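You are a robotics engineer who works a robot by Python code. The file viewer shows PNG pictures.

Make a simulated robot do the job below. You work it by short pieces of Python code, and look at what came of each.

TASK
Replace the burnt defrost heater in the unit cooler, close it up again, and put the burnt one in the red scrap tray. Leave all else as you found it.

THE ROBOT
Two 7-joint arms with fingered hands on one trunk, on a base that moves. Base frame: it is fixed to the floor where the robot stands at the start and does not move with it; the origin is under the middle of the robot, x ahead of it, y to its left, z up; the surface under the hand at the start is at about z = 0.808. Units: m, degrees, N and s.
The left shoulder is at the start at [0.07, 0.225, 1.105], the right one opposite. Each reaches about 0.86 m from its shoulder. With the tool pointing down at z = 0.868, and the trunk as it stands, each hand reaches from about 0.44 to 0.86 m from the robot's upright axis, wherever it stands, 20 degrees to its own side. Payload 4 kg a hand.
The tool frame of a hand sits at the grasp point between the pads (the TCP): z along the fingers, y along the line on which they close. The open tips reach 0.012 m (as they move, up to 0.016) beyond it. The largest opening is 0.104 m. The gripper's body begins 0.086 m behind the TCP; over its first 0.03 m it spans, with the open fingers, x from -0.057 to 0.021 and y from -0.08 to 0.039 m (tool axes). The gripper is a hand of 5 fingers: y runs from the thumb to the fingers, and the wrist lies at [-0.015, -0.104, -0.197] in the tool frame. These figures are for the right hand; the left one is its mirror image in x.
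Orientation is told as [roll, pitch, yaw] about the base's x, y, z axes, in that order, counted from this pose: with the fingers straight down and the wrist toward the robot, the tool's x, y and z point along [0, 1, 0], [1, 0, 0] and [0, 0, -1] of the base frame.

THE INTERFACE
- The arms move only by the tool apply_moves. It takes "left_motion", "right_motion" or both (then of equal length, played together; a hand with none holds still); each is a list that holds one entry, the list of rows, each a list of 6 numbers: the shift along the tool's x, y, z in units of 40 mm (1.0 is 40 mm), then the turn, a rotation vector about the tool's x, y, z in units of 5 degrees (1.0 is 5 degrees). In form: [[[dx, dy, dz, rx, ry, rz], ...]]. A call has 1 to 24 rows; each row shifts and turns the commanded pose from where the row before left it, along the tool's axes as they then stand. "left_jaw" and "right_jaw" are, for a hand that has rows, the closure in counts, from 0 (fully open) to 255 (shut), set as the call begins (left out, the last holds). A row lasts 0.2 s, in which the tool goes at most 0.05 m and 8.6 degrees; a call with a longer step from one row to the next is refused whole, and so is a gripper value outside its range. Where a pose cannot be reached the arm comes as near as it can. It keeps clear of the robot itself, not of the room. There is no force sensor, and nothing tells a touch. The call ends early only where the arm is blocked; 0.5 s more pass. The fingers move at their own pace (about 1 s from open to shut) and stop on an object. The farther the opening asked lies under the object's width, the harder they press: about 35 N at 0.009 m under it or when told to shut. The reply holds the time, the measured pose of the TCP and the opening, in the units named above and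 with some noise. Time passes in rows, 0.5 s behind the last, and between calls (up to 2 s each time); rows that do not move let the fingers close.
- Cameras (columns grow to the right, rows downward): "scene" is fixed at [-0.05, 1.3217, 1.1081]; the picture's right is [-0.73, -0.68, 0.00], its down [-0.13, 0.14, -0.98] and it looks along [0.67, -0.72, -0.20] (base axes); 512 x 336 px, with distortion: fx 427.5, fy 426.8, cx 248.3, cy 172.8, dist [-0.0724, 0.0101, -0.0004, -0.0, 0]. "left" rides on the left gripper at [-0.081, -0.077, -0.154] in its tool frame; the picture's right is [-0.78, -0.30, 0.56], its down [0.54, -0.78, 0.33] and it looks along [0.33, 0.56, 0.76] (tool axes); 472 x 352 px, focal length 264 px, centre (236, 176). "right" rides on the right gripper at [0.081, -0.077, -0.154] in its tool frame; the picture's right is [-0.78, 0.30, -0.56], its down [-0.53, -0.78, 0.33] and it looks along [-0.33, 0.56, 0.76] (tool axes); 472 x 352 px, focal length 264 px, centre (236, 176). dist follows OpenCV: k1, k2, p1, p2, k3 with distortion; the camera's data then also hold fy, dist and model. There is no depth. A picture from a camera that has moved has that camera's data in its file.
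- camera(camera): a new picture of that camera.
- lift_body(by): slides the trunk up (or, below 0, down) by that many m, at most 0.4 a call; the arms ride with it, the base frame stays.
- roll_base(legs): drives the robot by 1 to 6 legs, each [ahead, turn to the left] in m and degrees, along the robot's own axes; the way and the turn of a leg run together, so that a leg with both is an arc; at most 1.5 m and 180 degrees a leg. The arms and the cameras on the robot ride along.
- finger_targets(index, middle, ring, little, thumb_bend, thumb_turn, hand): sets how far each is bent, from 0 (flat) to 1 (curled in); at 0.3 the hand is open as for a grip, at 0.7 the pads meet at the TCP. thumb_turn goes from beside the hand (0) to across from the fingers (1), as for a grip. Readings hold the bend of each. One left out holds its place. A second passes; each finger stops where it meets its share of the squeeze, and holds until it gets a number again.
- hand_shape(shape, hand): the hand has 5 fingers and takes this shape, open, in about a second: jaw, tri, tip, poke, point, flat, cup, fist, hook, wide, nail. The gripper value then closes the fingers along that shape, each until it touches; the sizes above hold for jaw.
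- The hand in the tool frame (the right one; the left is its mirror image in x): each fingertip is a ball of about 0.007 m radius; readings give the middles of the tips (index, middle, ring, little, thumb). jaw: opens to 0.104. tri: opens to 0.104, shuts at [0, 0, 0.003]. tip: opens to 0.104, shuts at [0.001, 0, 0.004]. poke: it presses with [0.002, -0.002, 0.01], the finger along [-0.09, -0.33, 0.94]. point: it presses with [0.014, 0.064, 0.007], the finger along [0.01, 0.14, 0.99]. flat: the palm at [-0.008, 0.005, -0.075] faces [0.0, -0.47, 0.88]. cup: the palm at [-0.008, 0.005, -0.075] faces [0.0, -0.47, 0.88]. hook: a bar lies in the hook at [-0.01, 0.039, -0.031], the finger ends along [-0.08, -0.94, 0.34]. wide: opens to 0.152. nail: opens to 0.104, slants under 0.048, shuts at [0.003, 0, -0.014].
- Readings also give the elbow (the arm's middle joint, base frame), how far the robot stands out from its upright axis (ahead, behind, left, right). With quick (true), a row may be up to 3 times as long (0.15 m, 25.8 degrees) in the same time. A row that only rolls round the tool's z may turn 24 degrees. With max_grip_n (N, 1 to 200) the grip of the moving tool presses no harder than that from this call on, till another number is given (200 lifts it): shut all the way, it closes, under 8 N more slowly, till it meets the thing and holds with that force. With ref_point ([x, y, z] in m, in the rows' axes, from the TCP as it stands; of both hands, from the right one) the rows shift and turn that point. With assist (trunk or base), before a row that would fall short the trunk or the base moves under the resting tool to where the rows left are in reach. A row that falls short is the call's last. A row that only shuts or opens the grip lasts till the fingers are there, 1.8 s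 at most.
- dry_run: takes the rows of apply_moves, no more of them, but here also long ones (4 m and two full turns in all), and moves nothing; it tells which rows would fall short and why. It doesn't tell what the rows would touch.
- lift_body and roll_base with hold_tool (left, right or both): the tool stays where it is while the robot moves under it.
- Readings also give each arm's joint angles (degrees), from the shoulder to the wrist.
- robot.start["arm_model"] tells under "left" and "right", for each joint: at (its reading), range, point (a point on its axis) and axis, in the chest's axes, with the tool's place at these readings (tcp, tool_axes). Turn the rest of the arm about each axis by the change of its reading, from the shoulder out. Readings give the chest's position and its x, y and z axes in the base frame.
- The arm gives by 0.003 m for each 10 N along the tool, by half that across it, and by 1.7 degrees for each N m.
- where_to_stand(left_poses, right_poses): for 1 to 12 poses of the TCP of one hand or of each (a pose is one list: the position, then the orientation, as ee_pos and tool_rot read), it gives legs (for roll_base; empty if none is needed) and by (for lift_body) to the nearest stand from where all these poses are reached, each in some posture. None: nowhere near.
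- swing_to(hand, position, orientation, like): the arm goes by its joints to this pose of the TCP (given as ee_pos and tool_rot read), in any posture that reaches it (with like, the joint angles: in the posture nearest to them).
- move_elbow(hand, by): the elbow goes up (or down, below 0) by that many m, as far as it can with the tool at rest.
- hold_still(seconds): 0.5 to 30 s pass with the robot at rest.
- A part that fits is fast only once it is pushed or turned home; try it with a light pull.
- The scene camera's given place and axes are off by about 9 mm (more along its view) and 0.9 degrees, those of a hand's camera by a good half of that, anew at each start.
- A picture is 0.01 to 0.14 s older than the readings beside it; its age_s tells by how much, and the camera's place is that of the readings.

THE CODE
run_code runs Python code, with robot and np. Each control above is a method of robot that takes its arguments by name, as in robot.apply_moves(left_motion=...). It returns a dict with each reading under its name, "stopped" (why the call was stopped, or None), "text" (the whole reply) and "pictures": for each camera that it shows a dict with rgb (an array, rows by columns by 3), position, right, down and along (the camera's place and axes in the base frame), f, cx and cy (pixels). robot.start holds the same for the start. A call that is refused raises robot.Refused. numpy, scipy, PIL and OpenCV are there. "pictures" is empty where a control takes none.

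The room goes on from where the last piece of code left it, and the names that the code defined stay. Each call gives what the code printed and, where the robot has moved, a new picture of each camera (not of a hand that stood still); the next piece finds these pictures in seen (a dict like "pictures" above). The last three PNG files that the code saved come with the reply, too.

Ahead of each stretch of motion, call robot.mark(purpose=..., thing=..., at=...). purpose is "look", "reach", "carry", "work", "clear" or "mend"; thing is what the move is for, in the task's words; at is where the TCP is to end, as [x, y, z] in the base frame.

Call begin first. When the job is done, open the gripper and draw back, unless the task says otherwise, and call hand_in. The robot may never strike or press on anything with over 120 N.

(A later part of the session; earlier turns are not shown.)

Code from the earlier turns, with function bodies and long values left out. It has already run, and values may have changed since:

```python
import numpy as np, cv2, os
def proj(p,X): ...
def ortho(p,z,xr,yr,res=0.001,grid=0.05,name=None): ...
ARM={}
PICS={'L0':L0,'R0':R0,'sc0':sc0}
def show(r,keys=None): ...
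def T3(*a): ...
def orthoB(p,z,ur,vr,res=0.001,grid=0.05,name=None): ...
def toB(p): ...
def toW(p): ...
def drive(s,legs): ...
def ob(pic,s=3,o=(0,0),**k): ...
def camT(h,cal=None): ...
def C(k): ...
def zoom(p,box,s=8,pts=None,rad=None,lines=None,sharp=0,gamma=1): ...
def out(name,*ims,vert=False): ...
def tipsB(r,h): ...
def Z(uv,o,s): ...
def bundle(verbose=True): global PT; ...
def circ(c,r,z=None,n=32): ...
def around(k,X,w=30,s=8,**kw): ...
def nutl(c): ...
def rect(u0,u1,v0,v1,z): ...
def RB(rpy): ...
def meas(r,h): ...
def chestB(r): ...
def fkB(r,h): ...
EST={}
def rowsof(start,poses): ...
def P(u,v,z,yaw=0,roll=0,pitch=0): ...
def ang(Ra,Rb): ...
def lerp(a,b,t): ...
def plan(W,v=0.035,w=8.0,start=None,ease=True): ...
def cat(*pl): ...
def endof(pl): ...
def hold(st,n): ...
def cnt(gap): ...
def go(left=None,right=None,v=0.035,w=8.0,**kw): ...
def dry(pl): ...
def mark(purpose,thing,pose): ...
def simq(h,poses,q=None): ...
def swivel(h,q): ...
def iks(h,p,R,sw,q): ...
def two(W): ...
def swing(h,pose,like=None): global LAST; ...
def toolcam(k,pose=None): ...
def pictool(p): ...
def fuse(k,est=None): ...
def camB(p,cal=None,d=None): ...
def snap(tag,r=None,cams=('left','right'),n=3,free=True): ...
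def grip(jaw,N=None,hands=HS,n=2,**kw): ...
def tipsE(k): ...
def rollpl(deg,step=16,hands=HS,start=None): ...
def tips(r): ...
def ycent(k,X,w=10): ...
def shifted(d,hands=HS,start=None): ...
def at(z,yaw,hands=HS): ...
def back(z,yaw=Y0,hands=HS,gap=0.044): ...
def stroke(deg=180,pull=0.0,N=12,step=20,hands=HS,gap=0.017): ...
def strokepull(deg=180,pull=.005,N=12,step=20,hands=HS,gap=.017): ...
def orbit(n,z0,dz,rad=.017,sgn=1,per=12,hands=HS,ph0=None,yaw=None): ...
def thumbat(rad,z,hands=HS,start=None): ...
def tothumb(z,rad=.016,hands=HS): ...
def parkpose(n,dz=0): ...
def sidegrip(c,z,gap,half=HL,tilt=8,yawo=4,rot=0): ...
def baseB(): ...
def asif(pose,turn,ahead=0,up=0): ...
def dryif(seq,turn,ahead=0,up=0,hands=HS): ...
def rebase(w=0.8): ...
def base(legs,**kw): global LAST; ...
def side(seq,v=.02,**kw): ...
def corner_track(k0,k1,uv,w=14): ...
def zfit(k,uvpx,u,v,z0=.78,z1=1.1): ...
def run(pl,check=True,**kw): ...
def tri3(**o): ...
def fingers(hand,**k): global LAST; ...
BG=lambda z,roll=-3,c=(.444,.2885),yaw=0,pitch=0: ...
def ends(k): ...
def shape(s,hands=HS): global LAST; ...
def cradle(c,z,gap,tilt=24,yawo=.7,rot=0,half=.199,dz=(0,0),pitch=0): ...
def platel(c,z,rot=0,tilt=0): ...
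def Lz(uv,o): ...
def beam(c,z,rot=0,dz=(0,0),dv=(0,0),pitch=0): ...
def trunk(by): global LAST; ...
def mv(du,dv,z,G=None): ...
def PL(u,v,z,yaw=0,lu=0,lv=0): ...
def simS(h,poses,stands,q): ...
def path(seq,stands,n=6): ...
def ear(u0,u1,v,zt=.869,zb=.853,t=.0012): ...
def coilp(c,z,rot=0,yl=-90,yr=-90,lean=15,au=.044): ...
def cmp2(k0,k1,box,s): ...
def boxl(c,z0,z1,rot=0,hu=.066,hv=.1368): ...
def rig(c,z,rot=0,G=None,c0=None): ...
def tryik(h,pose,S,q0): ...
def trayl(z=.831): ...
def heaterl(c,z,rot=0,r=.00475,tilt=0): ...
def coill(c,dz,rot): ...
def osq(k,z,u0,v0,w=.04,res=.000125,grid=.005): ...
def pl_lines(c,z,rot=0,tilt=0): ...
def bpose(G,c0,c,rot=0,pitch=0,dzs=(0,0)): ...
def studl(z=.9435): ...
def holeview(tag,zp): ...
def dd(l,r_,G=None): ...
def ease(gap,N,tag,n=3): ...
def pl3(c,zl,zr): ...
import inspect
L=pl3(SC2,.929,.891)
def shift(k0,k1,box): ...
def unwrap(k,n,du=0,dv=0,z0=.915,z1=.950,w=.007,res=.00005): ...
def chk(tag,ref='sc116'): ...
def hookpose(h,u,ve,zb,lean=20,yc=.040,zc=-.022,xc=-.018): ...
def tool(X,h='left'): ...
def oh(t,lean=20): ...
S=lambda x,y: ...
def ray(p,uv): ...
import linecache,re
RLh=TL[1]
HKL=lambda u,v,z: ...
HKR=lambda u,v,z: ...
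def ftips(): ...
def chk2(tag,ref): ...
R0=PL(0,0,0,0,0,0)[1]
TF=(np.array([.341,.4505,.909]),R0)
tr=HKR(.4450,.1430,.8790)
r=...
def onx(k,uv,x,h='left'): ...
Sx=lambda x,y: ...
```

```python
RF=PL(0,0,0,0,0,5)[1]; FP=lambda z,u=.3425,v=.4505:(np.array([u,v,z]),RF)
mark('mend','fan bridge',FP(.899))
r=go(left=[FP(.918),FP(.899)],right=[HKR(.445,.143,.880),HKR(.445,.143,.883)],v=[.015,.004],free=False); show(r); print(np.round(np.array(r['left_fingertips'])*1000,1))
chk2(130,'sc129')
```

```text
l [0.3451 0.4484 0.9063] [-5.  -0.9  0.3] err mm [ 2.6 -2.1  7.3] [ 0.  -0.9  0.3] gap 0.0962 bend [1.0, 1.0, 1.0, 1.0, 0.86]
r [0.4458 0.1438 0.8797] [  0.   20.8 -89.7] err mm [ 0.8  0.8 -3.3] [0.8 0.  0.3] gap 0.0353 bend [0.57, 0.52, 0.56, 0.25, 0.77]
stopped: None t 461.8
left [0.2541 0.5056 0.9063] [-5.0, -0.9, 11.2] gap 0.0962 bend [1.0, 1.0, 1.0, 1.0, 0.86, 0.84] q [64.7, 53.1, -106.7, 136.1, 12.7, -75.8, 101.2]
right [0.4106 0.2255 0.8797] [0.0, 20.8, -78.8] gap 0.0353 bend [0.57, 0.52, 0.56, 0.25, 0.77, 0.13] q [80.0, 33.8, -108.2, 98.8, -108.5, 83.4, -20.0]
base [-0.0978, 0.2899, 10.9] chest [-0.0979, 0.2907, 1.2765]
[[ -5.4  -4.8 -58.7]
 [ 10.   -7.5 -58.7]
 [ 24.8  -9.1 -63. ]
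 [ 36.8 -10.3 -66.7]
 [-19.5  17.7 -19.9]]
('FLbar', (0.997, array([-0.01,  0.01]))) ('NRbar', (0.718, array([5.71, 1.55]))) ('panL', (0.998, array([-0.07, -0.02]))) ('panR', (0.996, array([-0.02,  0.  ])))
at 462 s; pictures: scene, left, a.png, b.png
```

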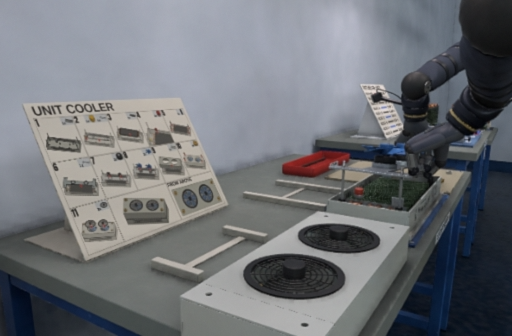

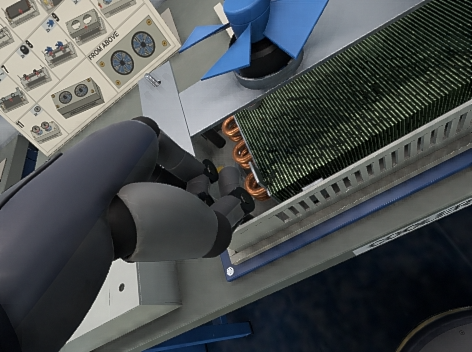

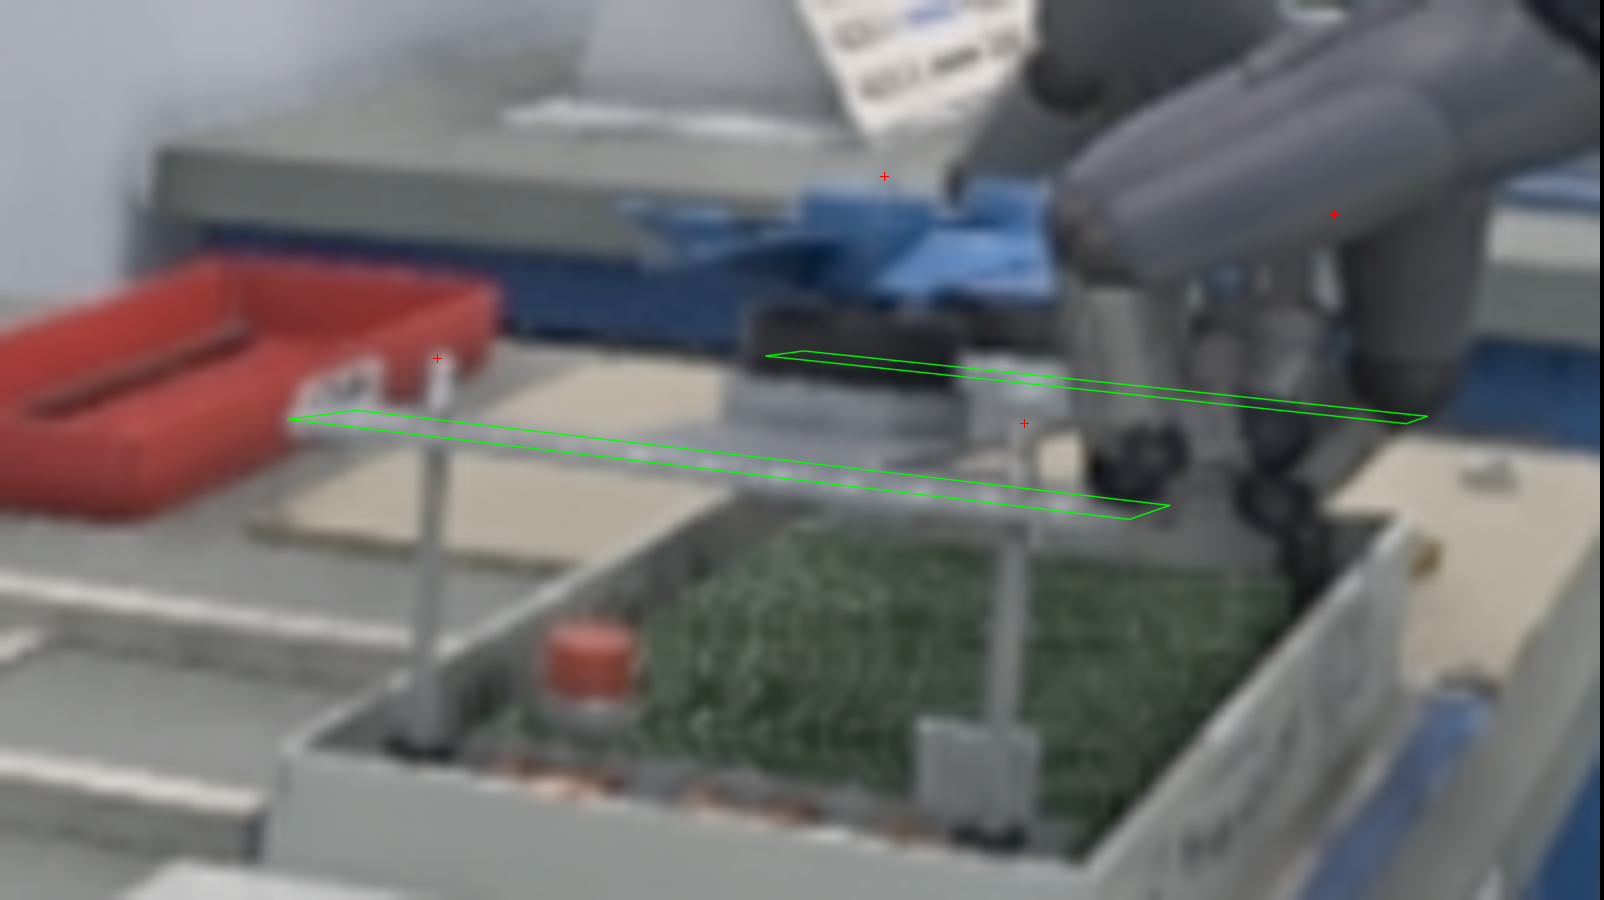

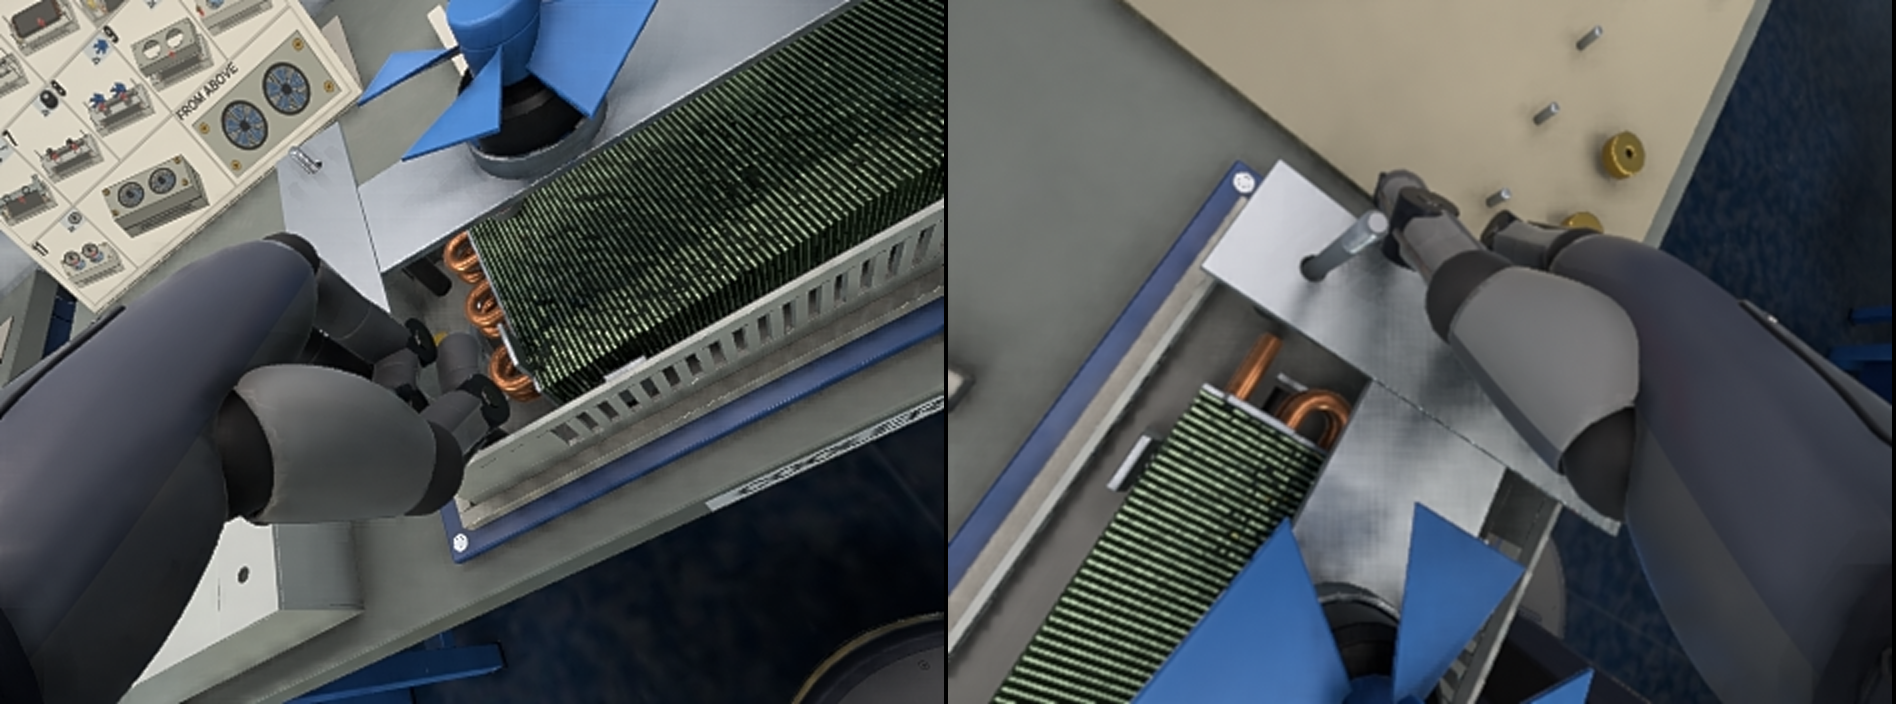

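```python
for z,zr in ((.8865,.8845),(.880,.8845),(.875,.8845)):
    mark('mend','fan bridge',FP(z,.344))
    r=go(left=FP(z,.344,.450),right=HKR(.445,.143,zr),v=.003,free=False); m=meas(r,'left')[0]
    print(np.round(np.array(r['left_fingertips'])*1000,1)[1:3].tolist(),r['chest position'])
    if r['stopped'] or m[2]<.902 or abs(m[0]-.346)>.006: break
show(r)
chk2(131,'sc130')
```

```text
l [0.3471 0.4498 0.9046] [-4.9 -2.7  0.5] err mm [ 3.1 -0.2 18.1] [ 0.1 -2.7  0.5] gap 0.0962 bend [1.0, 1.0, 1.0, 1.0, 0.86]
r [0.4435 0.1438 0.8813] [  0.1  21.3 -89.5] err mm [-1.5  0.8 -3.2] [ 1.3 -0.1  0.5] gap 0.0353 bend [0.57, 0.52, 0.56, 0.25, 0.77]
[[9.7, -8.5, -59.2], [24.8, -9.1, -63.0]] [-0.1002, 0.2901, 1.276]
l [0.3458 0.4477 0.9057] [-4.9 -3.5  0.3] err mm [ 1.8 -2.3 25.7] [ 0.1 -3.5  0.3] gap 0.0962 bend [1.0, 1.0, 1.0, 1.0, 0.86]
r [0.443  0.1438 0.8817] [  0.2  21.5 -89.3] err mm [-2.   0.8 -2.8] [ 1.5 -0.2  0.6] gap 0.0353 bend [0.57, 0.52, 0.56, 0.25, 0.77]
[[8.5, -7.5, -58.1], [24.8, -9.1, -63.0]] [-0.1, 0.2894, 1.275]
!! t: 465.6
left_ee_pos: [0.2617, 0.5055, 0.9049]
left_tool_rot: [-4.6, -4.8, 11.3]
left_finger_gap: 0.0962
left_shape: fist
left_bend: [1.0, 0.96, 1.0, 1.0, 0.86, 0.84]
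left_fingertips: [[-0.0054, -0.0048, -0.0587], [0.0097, -0.0044, -0.0515], [0.0248, -0.0091, -0.063], [0.0368, -0.0103, -0.0667], [-0.0195, 0.0177, -0.0199]]
left_joint angles: [63.8, 52.0, -107.6, 136.2, 7.2, -78.1, 103.0]
left_elbow: [0.071, 0.8042, 1.1721]
right_ee_pos: [0.4129, 0.2248, 0.8803]
right_tool_rot: [0.0, 21.8, -78.4]
right_finger_gap: 0.036
right_shape: fingers
right_bend: [0.58, 0.52, 0.56, 0.25, 0.77, 0.13]
right_fingertips: [[0.0083, 0.0344, -0.0164], [-0.0117, 0.0368, -0.0098], [-0.0282, 0.0328, -0.0148], [-0.0481, 0.0601, -0.021], [0.0499, 0.0481, -0.0425]]
right_joint angles: [80.1, 34.4, -107.8, 99.1, -108.3, 82.7, -20.9]
right_elbow: [0.3189, -0.0312, 1.2199]
left joints allow a turn about the tool's z of: [70.0, -80.0]
right joints allow a turn about the tool's z of: [360.0, -190.0]
trunk travel left (down, up): [-0.77, 0.17]
robot x, y, heading: [-0.0977, 0.2899, 10.8]
stands out: [0.55, 0.27, 0.544, 0.47]
chest position: [-0.0962, 0.2913, 1.2743]
chest axes: [[0.9821, 0.1882, -0.0011], [-0.1882, 0.9821, 0.0002], [0.0011, 0.0, 1.0]]
stopped in row 3 (left hand): the arm was blocked; the commanded pose is now the measured one
l [0.3526 0.4469 0.9049] [-4.6 -4.8  0.4] err mm [ 8.6 -3.1 29.9] [ 0.4 -4.8  0.4] gap 0.0962 bend [1.0, 0.96, 1.0, 1.0, 0.86]
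r [0.448  0.1427 0.8803] [  0.   21.8 -89.3] err mm [ 3.  -0.3 -4.2] [1.8 0.  0.7] gap 0.036 bend [0.58, 0.52, 0.56, 0.25, 0.77]
[[9.7, -4.4, -51.5], [24.8, -9.1, -63.0]] [-0.0962, 0.2913, 1.2743]
stopped: stopped in row 3 (left hand): the arm was blocked; the commanded pose is now the measured one t 465.6
left [0.2617 0.5055 0.9049] [-4.6, -4.8, 11.3] gap 0.0962 bend [1.0, 0.96, 1.0, 1.0, 0.86, 0.84] q [63.8, 52.0, -107.6, 136.2, 7.2, -78.1, 103.0]
right [0.4129 0.2248 0.8803] [0.0, 21.8, -78.4] gap 0.036 bend [0.58, 0.52, 0.56, 0.25, 0.77, 0.13] q [80.1, 34.4, -107.8, 99.1, -108.3, 82.7, -20.9]
base [-0.0977, 0.2899, 10.8] chest [-0.0962, 0.2913, 1.2743]
('FLbar', (0.983, array([-0.14, -0.03]))) ('NRbar', (0.964, array([-1.93,  0.31]))) ('panL', (0.992, array([-0.02,  0.06]))) ('panR', (0.988, array([0.15, 0.03])))
at 466 s; pictures: scene, left, a.png, b.png
```

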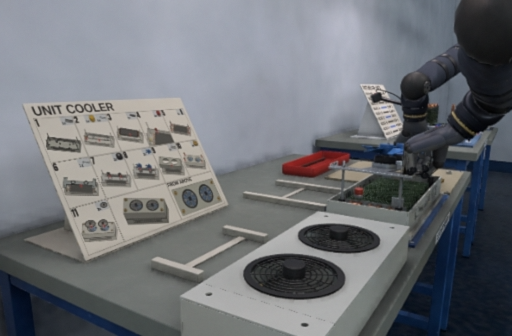

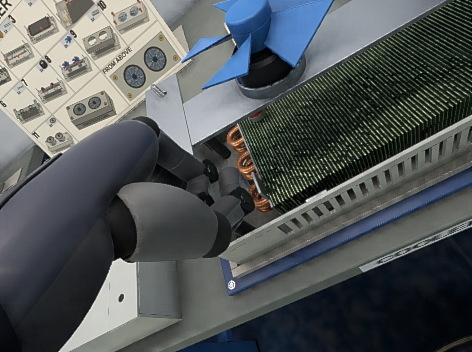

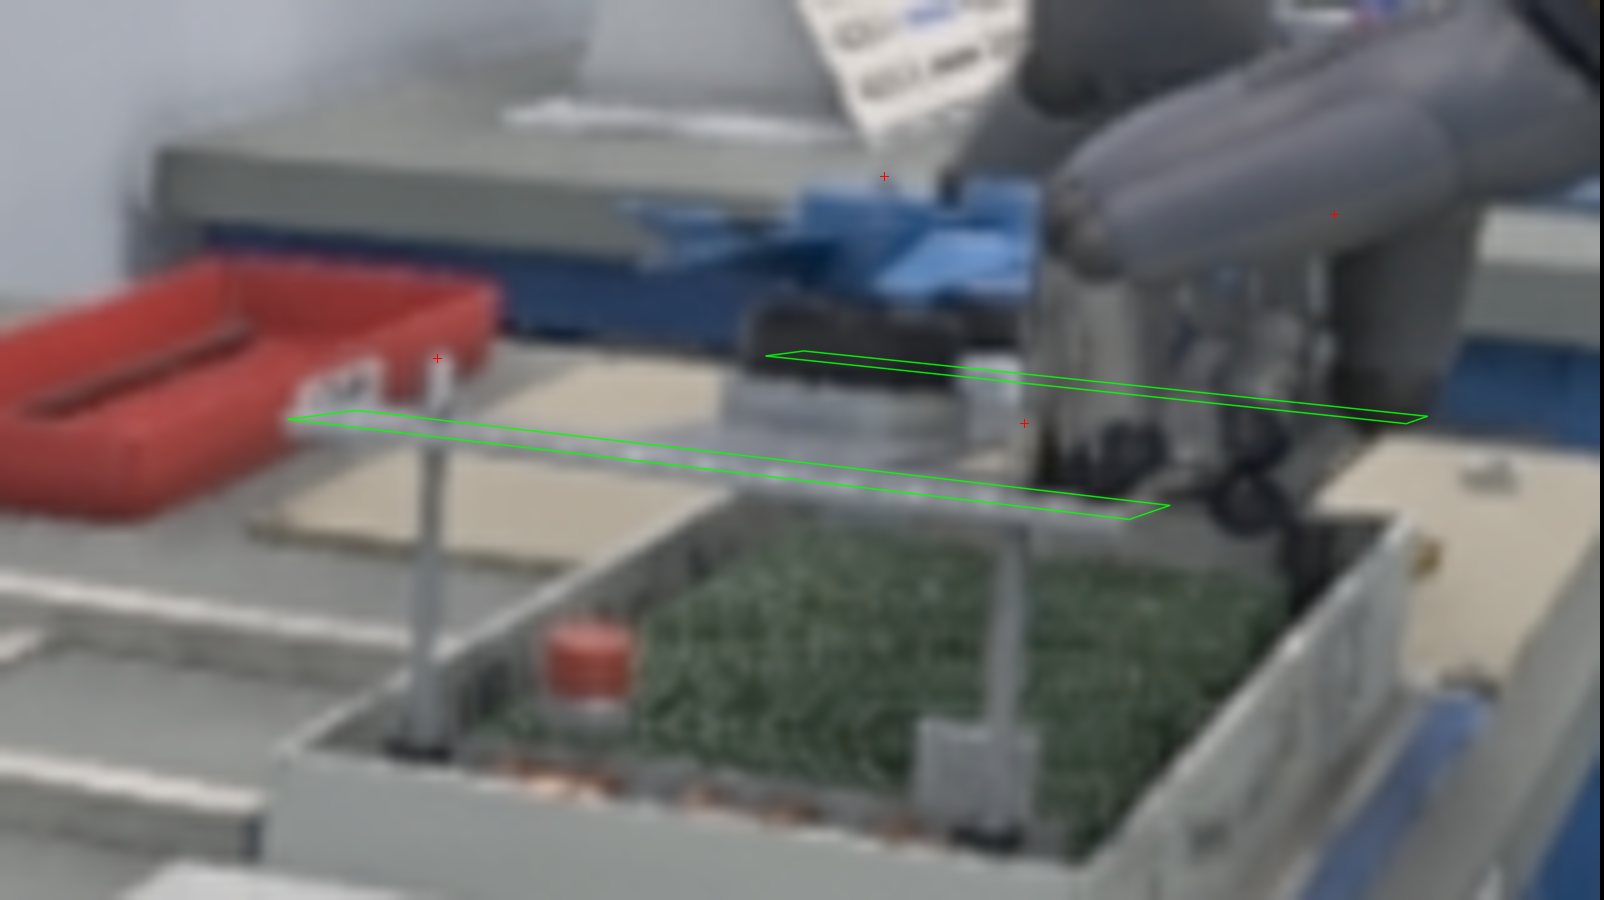

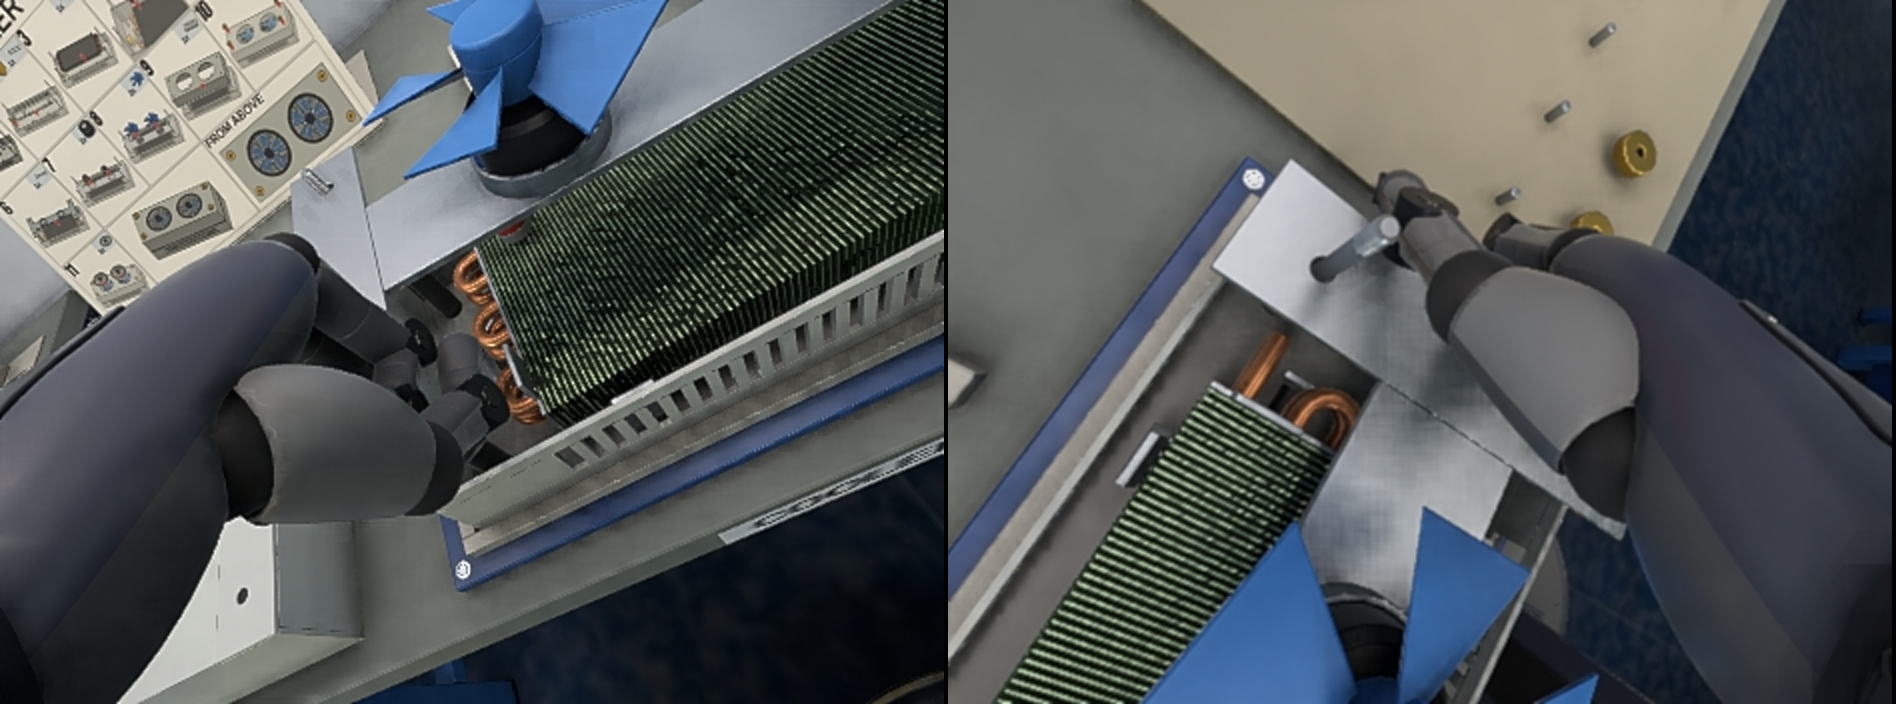

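```python
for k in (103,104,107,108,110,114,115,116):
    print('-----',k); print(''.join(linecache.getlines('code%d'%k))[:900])
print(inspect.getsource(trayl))
out('a.png',*[ortho(C(k),.808,(.73,.92),(-.34,.10),res=.0004,grid=.02) for k in ('R81','L81')],vert=True)
out('b.png',*[cv2.resize(PICS[k]['rgb'],None,fx=2,fy=2,interpolation=cv2.INTER_CUBIC) for k in ('R81','R56')])
out('c.png',zoom(C('L72'),(220,10,350,180),6,gamma=.8),zoom(C('L81'),(40,0,160,130),8,gamma=.8))
```

```text
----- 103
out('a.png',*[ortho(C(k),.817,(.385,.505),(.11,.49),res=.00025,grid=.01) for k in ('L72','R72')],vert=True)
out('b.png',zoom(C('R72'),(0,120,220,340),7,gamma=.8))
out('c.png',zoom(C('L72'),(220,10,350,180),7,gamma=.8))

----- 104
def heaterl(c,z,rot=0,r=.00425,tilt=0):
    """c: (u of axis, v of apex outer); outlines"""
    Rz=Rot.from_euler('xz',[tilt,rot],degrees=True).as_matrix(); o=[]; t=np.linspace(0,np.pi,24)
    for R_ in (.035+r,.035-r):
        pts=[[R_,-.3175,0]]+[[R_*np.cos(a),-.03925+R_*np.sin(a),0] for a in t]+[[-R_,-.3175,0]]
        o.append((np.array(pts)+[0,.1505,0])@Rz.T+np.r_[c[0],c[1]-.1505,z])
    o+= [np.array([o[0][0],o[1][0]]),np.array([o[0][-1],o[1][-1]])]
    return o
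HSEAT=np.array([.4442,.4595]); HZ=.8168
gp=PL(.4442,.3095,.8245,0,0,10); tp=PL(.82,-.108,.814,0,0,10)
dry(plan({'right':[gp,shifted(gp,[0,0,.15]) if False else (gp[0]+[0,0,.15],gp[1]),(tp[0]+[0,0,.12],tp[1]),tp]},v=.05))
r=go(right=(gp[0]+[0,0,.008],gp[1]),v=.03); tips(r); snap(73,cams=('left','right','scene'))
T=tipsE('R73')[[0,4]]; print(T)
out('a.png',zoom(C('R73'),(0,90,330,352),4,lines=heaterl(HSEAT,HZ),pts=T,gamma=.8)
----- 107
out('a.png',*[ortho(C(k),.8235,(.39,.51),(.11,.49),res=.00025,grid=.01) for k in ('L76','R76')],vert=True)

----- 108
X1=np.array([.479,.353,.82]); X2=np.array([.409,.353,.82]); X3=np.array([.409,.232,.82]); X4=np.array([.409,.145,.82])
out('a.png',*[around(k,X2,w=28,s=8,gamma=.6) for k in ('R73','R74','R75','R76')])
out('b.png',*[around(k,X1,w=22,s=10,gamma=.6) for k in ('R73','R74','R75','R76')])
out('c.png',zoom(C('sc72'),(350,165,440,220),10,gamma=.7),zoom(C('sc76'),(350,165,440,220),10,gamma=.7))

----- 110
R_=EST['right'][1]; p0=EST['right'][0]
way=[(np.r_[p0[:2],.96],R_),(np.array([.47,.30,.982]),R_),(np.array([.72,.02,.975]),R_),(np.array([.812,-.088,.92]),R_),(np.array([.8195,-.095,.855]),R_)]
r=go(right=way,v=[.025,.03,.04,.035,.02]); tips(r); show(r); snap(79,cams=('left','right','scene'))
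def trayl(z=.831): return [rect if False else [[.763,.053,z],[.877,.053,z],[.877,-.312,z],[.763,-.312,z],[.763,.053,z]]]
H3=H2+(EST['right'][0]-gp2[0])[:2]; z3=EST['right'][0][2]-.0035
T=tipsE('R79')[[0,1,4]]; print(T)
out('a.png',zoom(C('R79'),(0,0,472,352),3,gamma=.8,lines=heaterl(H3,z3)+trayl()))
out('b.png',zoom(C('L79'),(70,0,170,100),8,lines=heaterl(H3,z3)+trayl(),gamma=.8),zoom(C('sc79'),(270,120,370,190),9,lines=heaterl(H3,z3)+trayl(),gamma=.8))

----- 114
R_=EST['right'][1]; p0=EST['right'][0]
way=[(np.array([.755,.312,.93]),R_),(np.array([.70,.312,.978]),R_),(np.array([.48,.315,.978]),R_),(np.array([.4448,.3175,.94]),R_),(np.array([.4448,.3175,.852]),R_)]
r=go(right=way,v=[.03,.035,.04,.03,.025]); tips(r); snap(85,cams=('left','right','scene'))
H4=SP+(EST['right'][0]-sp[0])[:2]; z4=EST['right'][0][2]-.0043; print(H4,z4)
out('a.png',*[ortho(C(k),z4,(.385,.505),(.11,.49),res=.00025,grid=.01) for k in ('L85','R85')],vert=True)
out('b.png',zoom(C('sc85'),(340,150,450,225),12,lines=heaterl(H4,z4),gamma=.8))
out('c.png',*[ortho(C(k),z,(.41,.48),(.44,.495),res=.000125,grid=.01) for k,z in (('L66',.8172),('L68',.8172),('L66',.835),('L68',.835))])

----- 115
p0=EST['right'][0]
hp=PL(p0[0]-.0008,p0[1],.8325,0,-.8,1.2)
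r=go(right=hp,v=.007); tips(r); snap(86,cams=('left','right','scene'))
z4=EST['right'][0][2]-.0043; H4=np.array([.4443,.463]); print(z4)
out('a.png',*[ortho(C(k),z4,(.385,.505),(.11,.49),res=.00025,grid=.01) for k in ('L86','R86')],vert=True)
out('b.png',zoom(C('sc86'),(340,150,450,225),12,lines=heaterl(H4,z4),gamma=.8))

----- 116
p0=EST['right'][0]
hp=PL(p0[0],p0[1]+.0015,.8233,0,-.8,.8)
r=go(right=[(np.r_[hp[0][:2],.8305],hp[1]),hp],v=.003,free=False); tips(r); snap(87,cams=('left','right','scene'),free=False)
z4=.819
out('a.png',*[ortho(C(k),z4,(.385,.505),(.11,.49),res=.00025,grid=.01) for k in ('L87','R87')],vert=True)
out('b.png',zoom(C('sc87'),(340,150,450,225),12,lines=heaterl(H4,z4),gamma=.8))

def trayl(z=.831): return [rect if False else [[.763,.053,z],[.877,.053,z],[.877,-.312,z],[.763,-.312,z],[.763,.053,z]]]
at 466 s; pictures: a.png, b.png, c.png
```

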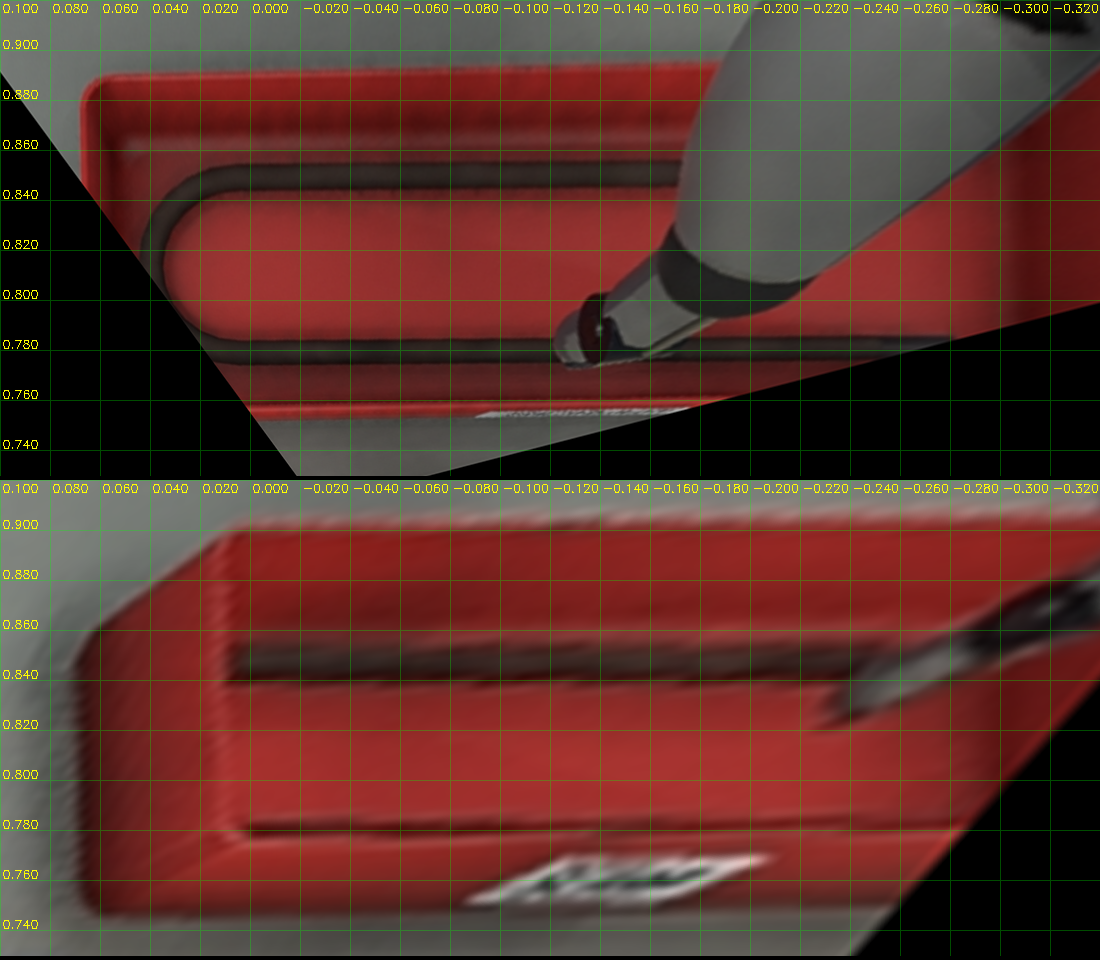

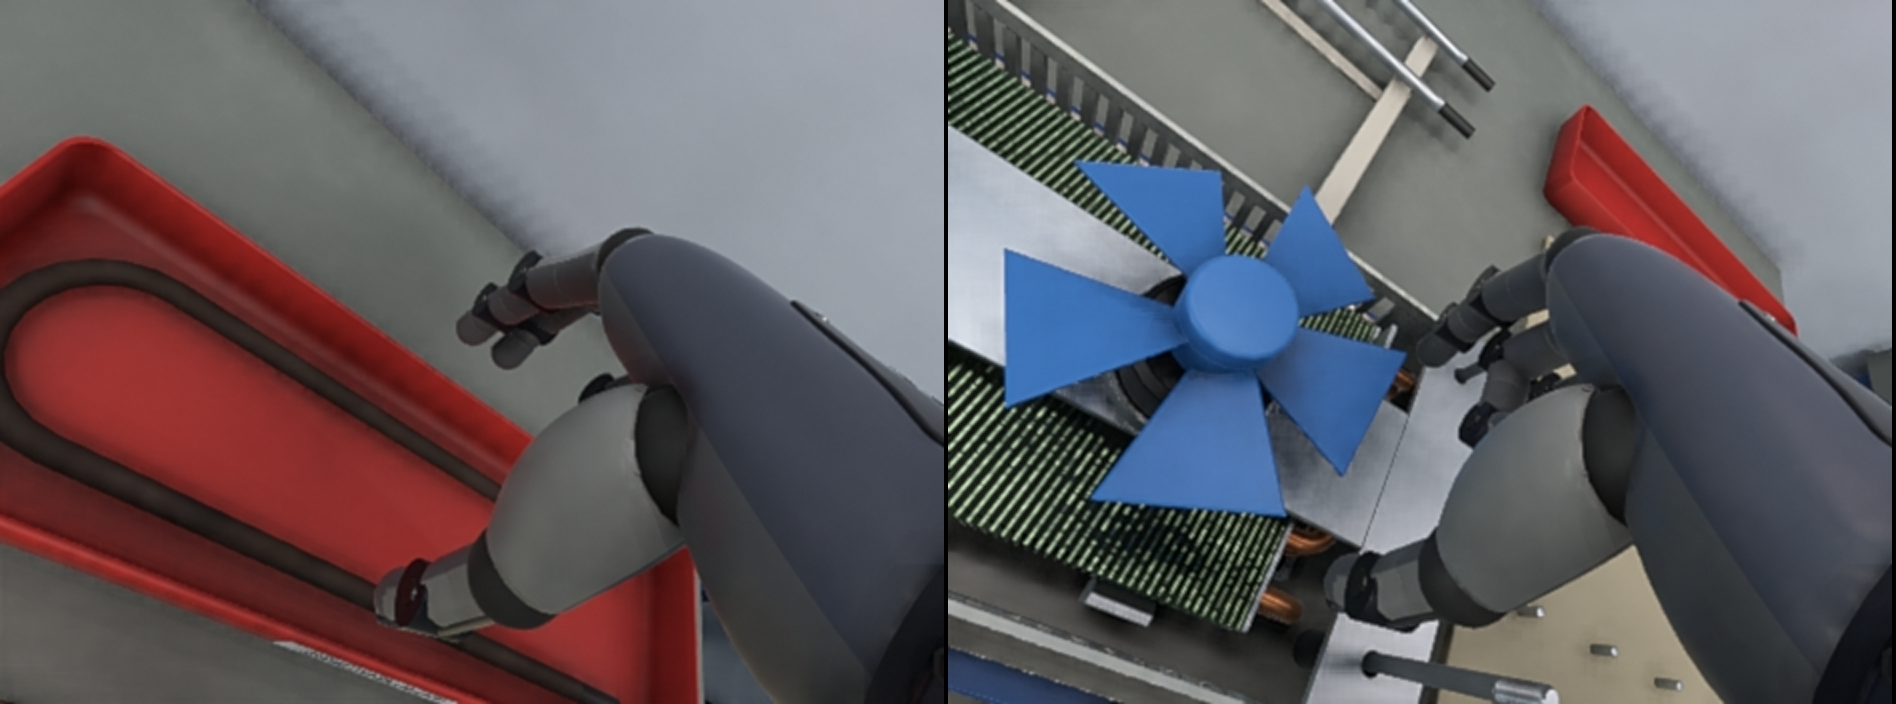

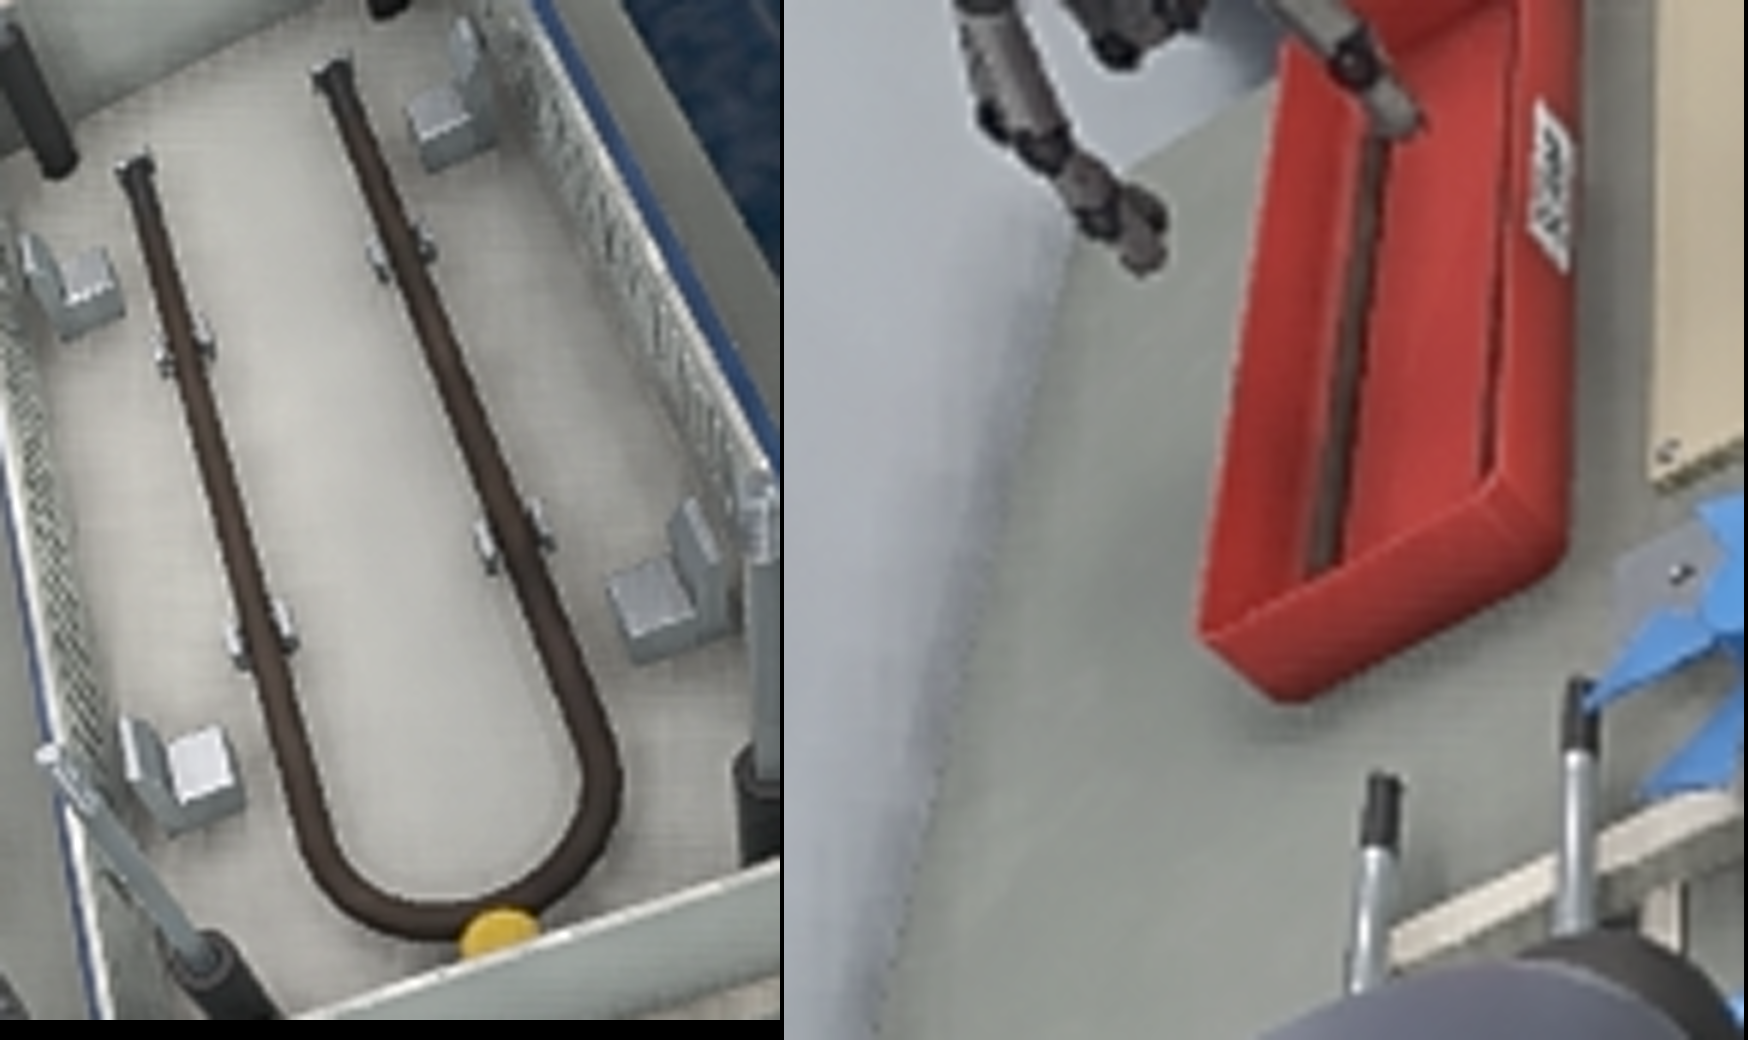

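```python
for k in (72,79,81):
    r_=PICS['R%d'%k]['r']; c,Rch=chestB(r_); print(k,np.round(c,3),np.round(np.degrees(np.arctan2(Rch[1,0],Rch[0,0])),1),r_['right_joint angles'],r_['left_joint angles'])
print('start',robot.start['right_joint angles'],robot.start['left_joint angles'])
LEV=PL(.18,.136,.772,90,-27,0); LEV0=PL(.155,.136,.85,90,-8,0)
LH=(np.array([.52,.44,.875]),PL(0,0,0,90,0,45)[1])
def margin(h,q): m=ARM[h]['lim']; return np.min(np.minimum(q-m[:,0],m[:,1]-q))
best=[]
for su in (-.1,-.17,-.25):
  for sv in (.2,.3):
    for hd in (0,20):
      for sz in (1.1,1.25):
        S_=(su,sv,hd,sz); o=[]
        for q0 in ([70,43,-99,118,26,-73,0],[85,46,-121,118,-154,58,-78],[30,30,-30,90,0,0,0]):
            a=tryik('right',LEV,S_,q0); o.append((a[-1],margin('right',a[:7]),a[:7]))
        b=tryik('left',LH,S_,[65,30,-83,99,61,-103,156])
        print(S_,[(x[0],x[1],x[2].tolist()) for x in o if x[0]<2],'| L',b.tolist())
```

```text
72 [0.045 0.3   1.165] 8.1 [110.0, 16.8, -105.2, 130.2, -109.0, 96.8, -62.9] [81.8, 53.3, -75.3, 90.5, 119.0, -83.6, -46.9]
79 [0.044 0.3   1.156] 8.1 [86.3, 46.7, -108.0, 45.2, -87.4, 36.7, -169.8] [83.3, 53.2, -75.9, 90.4, 119.8, -84.1, -46.4]
81 [0.044 0.299 1.157] 8.1 [90.8, 51.1, -111.8, 54.3, -94.4, 33.3, -160.8] [83.3, 53.2, -76.0, 90.4, 119.8, -84.0, -46.4]
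start [100.6, 14.1, -79.2, 93.5, -115.4, 95.0, -104.1] [-3.5, 64.2, 49.1, 135.1, 79.9, -107.4, 25.2]
(-0.1, 0.2, 0, 1.1) [] | L [79.0, 42.0, -72.0, 72.0, 86.0, -93.0, 118.0, 0.0]
(-0.1, 0.2, 0, 1.25) [(np.float64(0.0), np.float64(19.0), [34.0, 49.0, -101.0, 125.0, -9.0, -39.0, 12.0]), (np.float64(0.0), np.float64(19.0), [11.0, 48.0, -74.0, 125.0, 4.0, -39.0, -14.0])] | L [64.0, 38.0, -72.0, 64.0, 79.0, -79.0, 113.0, 0.0]
(-0.1, 0.2, 20, 1.1) [] | L [84.0, 3.0, -74.0, 36.0, 82.0, -93.0, 102.0, 0.0]
(-0.1, 0.2, 20, 1.25) [(np.float64(0.0), np.float64(13.0), [21.0, 62.0, -100.0, 131.0, -35.0, -47.0, 38.0]), (np.float64(0.0), np.float64(13.0), [-27.0, 54.0, -45.0, 131.0, -16.0, -35.0, -1.0])] | L [73.0, -8.0, -69.0, 11.0, 72.0, -78.0, 87.0, 0.0]
(-0.1, 0.3, 0, 1.1) [] | L [79.0, 32.0, -73.0, 74.0, 84.0, -93.0, 130.0, 0.0]
(-0.1, 0.3, 0, 1.25) [(np.float64(0.0), np.float64(18.0), [32.0, 67.0, -99.0, 126.0, -12.0, -22.0, 12.0]), (np.float64(0.0), np.float64(18.0), [10.0, 67.0, -73.0, 126.0, 7.0, -22.0, -13.0])] | L [64.0, 29.0, -73.0, 66.0, 74.0, -80.0, 124.0, 0.0]
(-0.1, 0.3, 20, 1.1) [] | L [83.0, -5.0, -74.0, 39.0, 81.0, -92.0, 112.0, 0.0]
(-0.1, 0.3, 20, 1.25) [(np.float64(0.0), np.float64(15.0), [15.0, 79.0, -101.0, 129.0, -59.0, -36.0, 59.0]), (np.float64(0.0), np.float64(9.0), [-57.0, 61.0, -15.0, 129.0, -21.0, -15.0, 5.0])] | L [71.0, -13.0, -74.0, 19.0, 73.0, -78.0, 100.0, 0.0]
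(-0.17, 0.2, 0, 1.1) [(np.float64(0.0), np.float64(4.0), [58.0, 53.0, -94.0, 140.0, 28.0, -49.0, 1.0]), (np.float64(0.0), np.float64(4.0), [74.0, 51.0, -111.0, 140.0, -159.0, 45.0, -166.0]), (np.float64(0.0), np.float64(4.0), [43.0, 52.0, -77.0, 140.0, 32.0, -54.0, -10.0])] | L [83.0, 27.0, -72.0, 43.0, 83.0, -93.0, 104.0, 0.0]
(-0.17, 0.2, 0, 1.25) [(np.float64(0.0), np.float64(26.0), [42.0, 47.0, -99.0, 118.0, 6.0, -33.0, 5.0]), (np.float64(0.0), np.float64(26.0), [27.0, 47.0, -81.0, 118.0, 15.0, -35.0, -13.0])] | L [71.0, 20.0, -70.0, 27.0, 78.0, -79.0, 94.0, 0.0]
(-0.17, 0.2, 20, 1.1) [] | L [88.0, -12.0, -70.0, 5.0, 77.0, -87.0, 87.0, 39.0]
(-0.17, 0.2, 20, 1.25) [(np.float64(0.0), np.float64(17.0), [29.0, 65.0, -96.0, 127.0, -23.0, -38.0, 34.0]), (np.float64(0.0), np.float64(17.0), [-11.0, 58.0, -49.0, 127.0, -3.0, -33.0, -1.0])] | L [74.0, -12.0, -72.0, 5.0, 75.0, -73.0, 86.0, 56.0]
(-0.17, 0.3, 0, 1.1) [(np.float64(0.0), np.float64(3.0), [61.0, 76.0, -97.0, 141.0, 42.0, -31.0, -19.0]), (np.float64(0.0), np.float64(3.0), [103.0, 68.0, -144.0, 141.0, -161.0, 23.0, -169.0]), (np.float64(0.0), np.float64(3.0), [48.0, 76.0, -83.0, 141.0, 45.0, -33.0, -24.0])] | L [82.0, 19.0, -72.0, 46.0, 81.0, -92.0, 115.0, 0.0]
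(-0.17, 0.3, 0, 1.25) [(np.float64(0.0), np.float64(25.0), [43.0, 63.0, -100.0, 119.0, 9.0, -18.0, -1.0]), (np.float64(0.0), np.float64(25.0), [34.0, 63.0, -90.0, 119.0, 19.0, -19.0, -14.0])] | L [70.0, 13.0, -71.0, 32.0, 75.0, -79.0, 106.0, 0.0]
(-0.17, 0.3, 20, 1.1) [] | L [88.0, -20.0, -70.0, 5.0, 76.0, -86.0, 95.0, 37.0]
(-0.17, 0.3, 20, 1.25) [(np.float64(0.0), np.float64(19.0), [22.0, 80.0, -94.0, 125.0, -49.0, -24.0, 57.0]), (np.float64(0.0), np.float64(19.0), [-39.0, 70.0, -24.0, 125.0, -11.0, -15.0, 9.0])] | L [74.0, -20.0, -73.0, 5.0, 73.0, -72.0, 94.0, 55.0]
(-0.25, 0.2, 0, 1.1) [(np.float64(0.0), np.float64(17.0), [65.0, 50.0, -92.0, 127.0, 43.0, -42.0, -10.0]), (np.float64(0.0), np.float64(11.0), [92.0, 44.0, -124.0, 127.0, -151.0, 29.0, -161.0]), (np.float64(0.0), np.float64(17.0), [59.0, 50.0, -86.0, 127.0, 45.0, -44.0, -14.0])] | L [88.0, 9.0, -69.0, 5.0, 76.0, -87.0, 86.0, 39.0]
(-0.25, 0.2, 0, 1.25) [(np.float64(0.0), np.float64(37.0), [51.0, 43.0, -99.0, 107.0, 23.0, -26.0, -5.0]), (np.float64(0.0), np.float64(37.0), [46.0, 43.0, -92.0, 107.0, 28.0, -28.0, -13.0])] | L [75.0, 8.0, -70.0, 5.0, 78.0, -74.0, 85.0, 56.0]
(-0.25, 0.2, 20, 1.1) [(np.float64(0.0), np.float64(4.0), [56.0, 78.0, -92.0, 140.0, 25.0, -38.0, 7.0]), (np.float64(0.0), np.float64(3.0), [67.0, 78.0, -103.0, 140.0, -157.0, 36.0, -169.0]), (np.float64(0.0), np.float64(4.0), [25.0, 76.0, -58.0, 140.0, 31.0, -41.0, -3.0])] | L [87.0, -13.0, -71.0, 5.0, 76.0, -81.0, 89.0, 104.0]
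(-0.25, 0.2, 20, 1.25) [(np.float64(0.0), np.float64(26.0), [37.0, 65.0, -92.0, 118.0, -7.0, -27.0, 25.0]), (np.float64(0.0), np.float64(26.0), [9.0, 62.0, -59.0, 118.0, 12.0, -28.0, -3.0])] | L [74.0, -13.0, -73.0, 5.0, 74.0, -69.0, 88.0, 123.0]
(-0.25, 0.3, 0, 1.1) [(np.float64(0.0), np.float64(17.0), [69.0, 68.0, -97.0, 127.0, 62.0, -30.0, -33.0]), (np.float64(1.0), np.float64(3.0), [108.0, 57.0, -144.0, 127.0, -150.0, 13.0, -169.0]), (np.float64(0.0), np.float64(17.0), [72.0, 68.0, -101.0, 127.0, 61.0, -29.0, -31.0])] | L [88.0, 1.0, -69.0, 5.0, 76.0, -86.0, 94.0, 36.0]
(-0.25, 0.3, 0, 1.25) [(np.float64(0.0), np.float64(37.0), [57.0, 56.0, -107.0, 107.0, 33.0, -13.0, -16.0]), (np.float64(0.0), np.float64(37.0), [59.0, 56.0, -110.0, 107.0, 29.0, -12.0, -10.0])] | L [75.0, 0.0, -70.0, 5.0, 76.0, -73.0, 93.0, 53.0]
(-0.25, 0.3, 20, 1.1) [(np.float64(0.0), np.float64(6.0), [54.0, 98.0, -94.0, 138.0, 42.0, -17.0, -16.0]), (np.float64(1.0), np.float64(3.0), [7.0, 101.0, -51.0, 138.0, -161.0, 13.0, -169.0]), (np.float64(0.0), np.float64(6.0), [6.0, 101.0, -50.0, 138.0, 16.0, -13.0, 14.0])] | L [87.0, -20.0, -70.0, 5.0, 75.0, -80.0, 96.0, 103.0]
(-0.25, 0.3, 20, 1.25) [(np.float64(0.0), np.float64(28.0), [25.0, 79.0, -85.0, 116.0, -29.0, -12.0, 44.0]), (np.float64(0.0), np.float64(28.0), [-7.0, 76.0, -48.0, 116.0, 7.0, -11.0, 3.0])] | L [73.0, -20.0, -74.0, 5.0, 72.0, -68.0, 95.0, 122.0]
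at 466 s; pictures: none, as the robot has not moved
```

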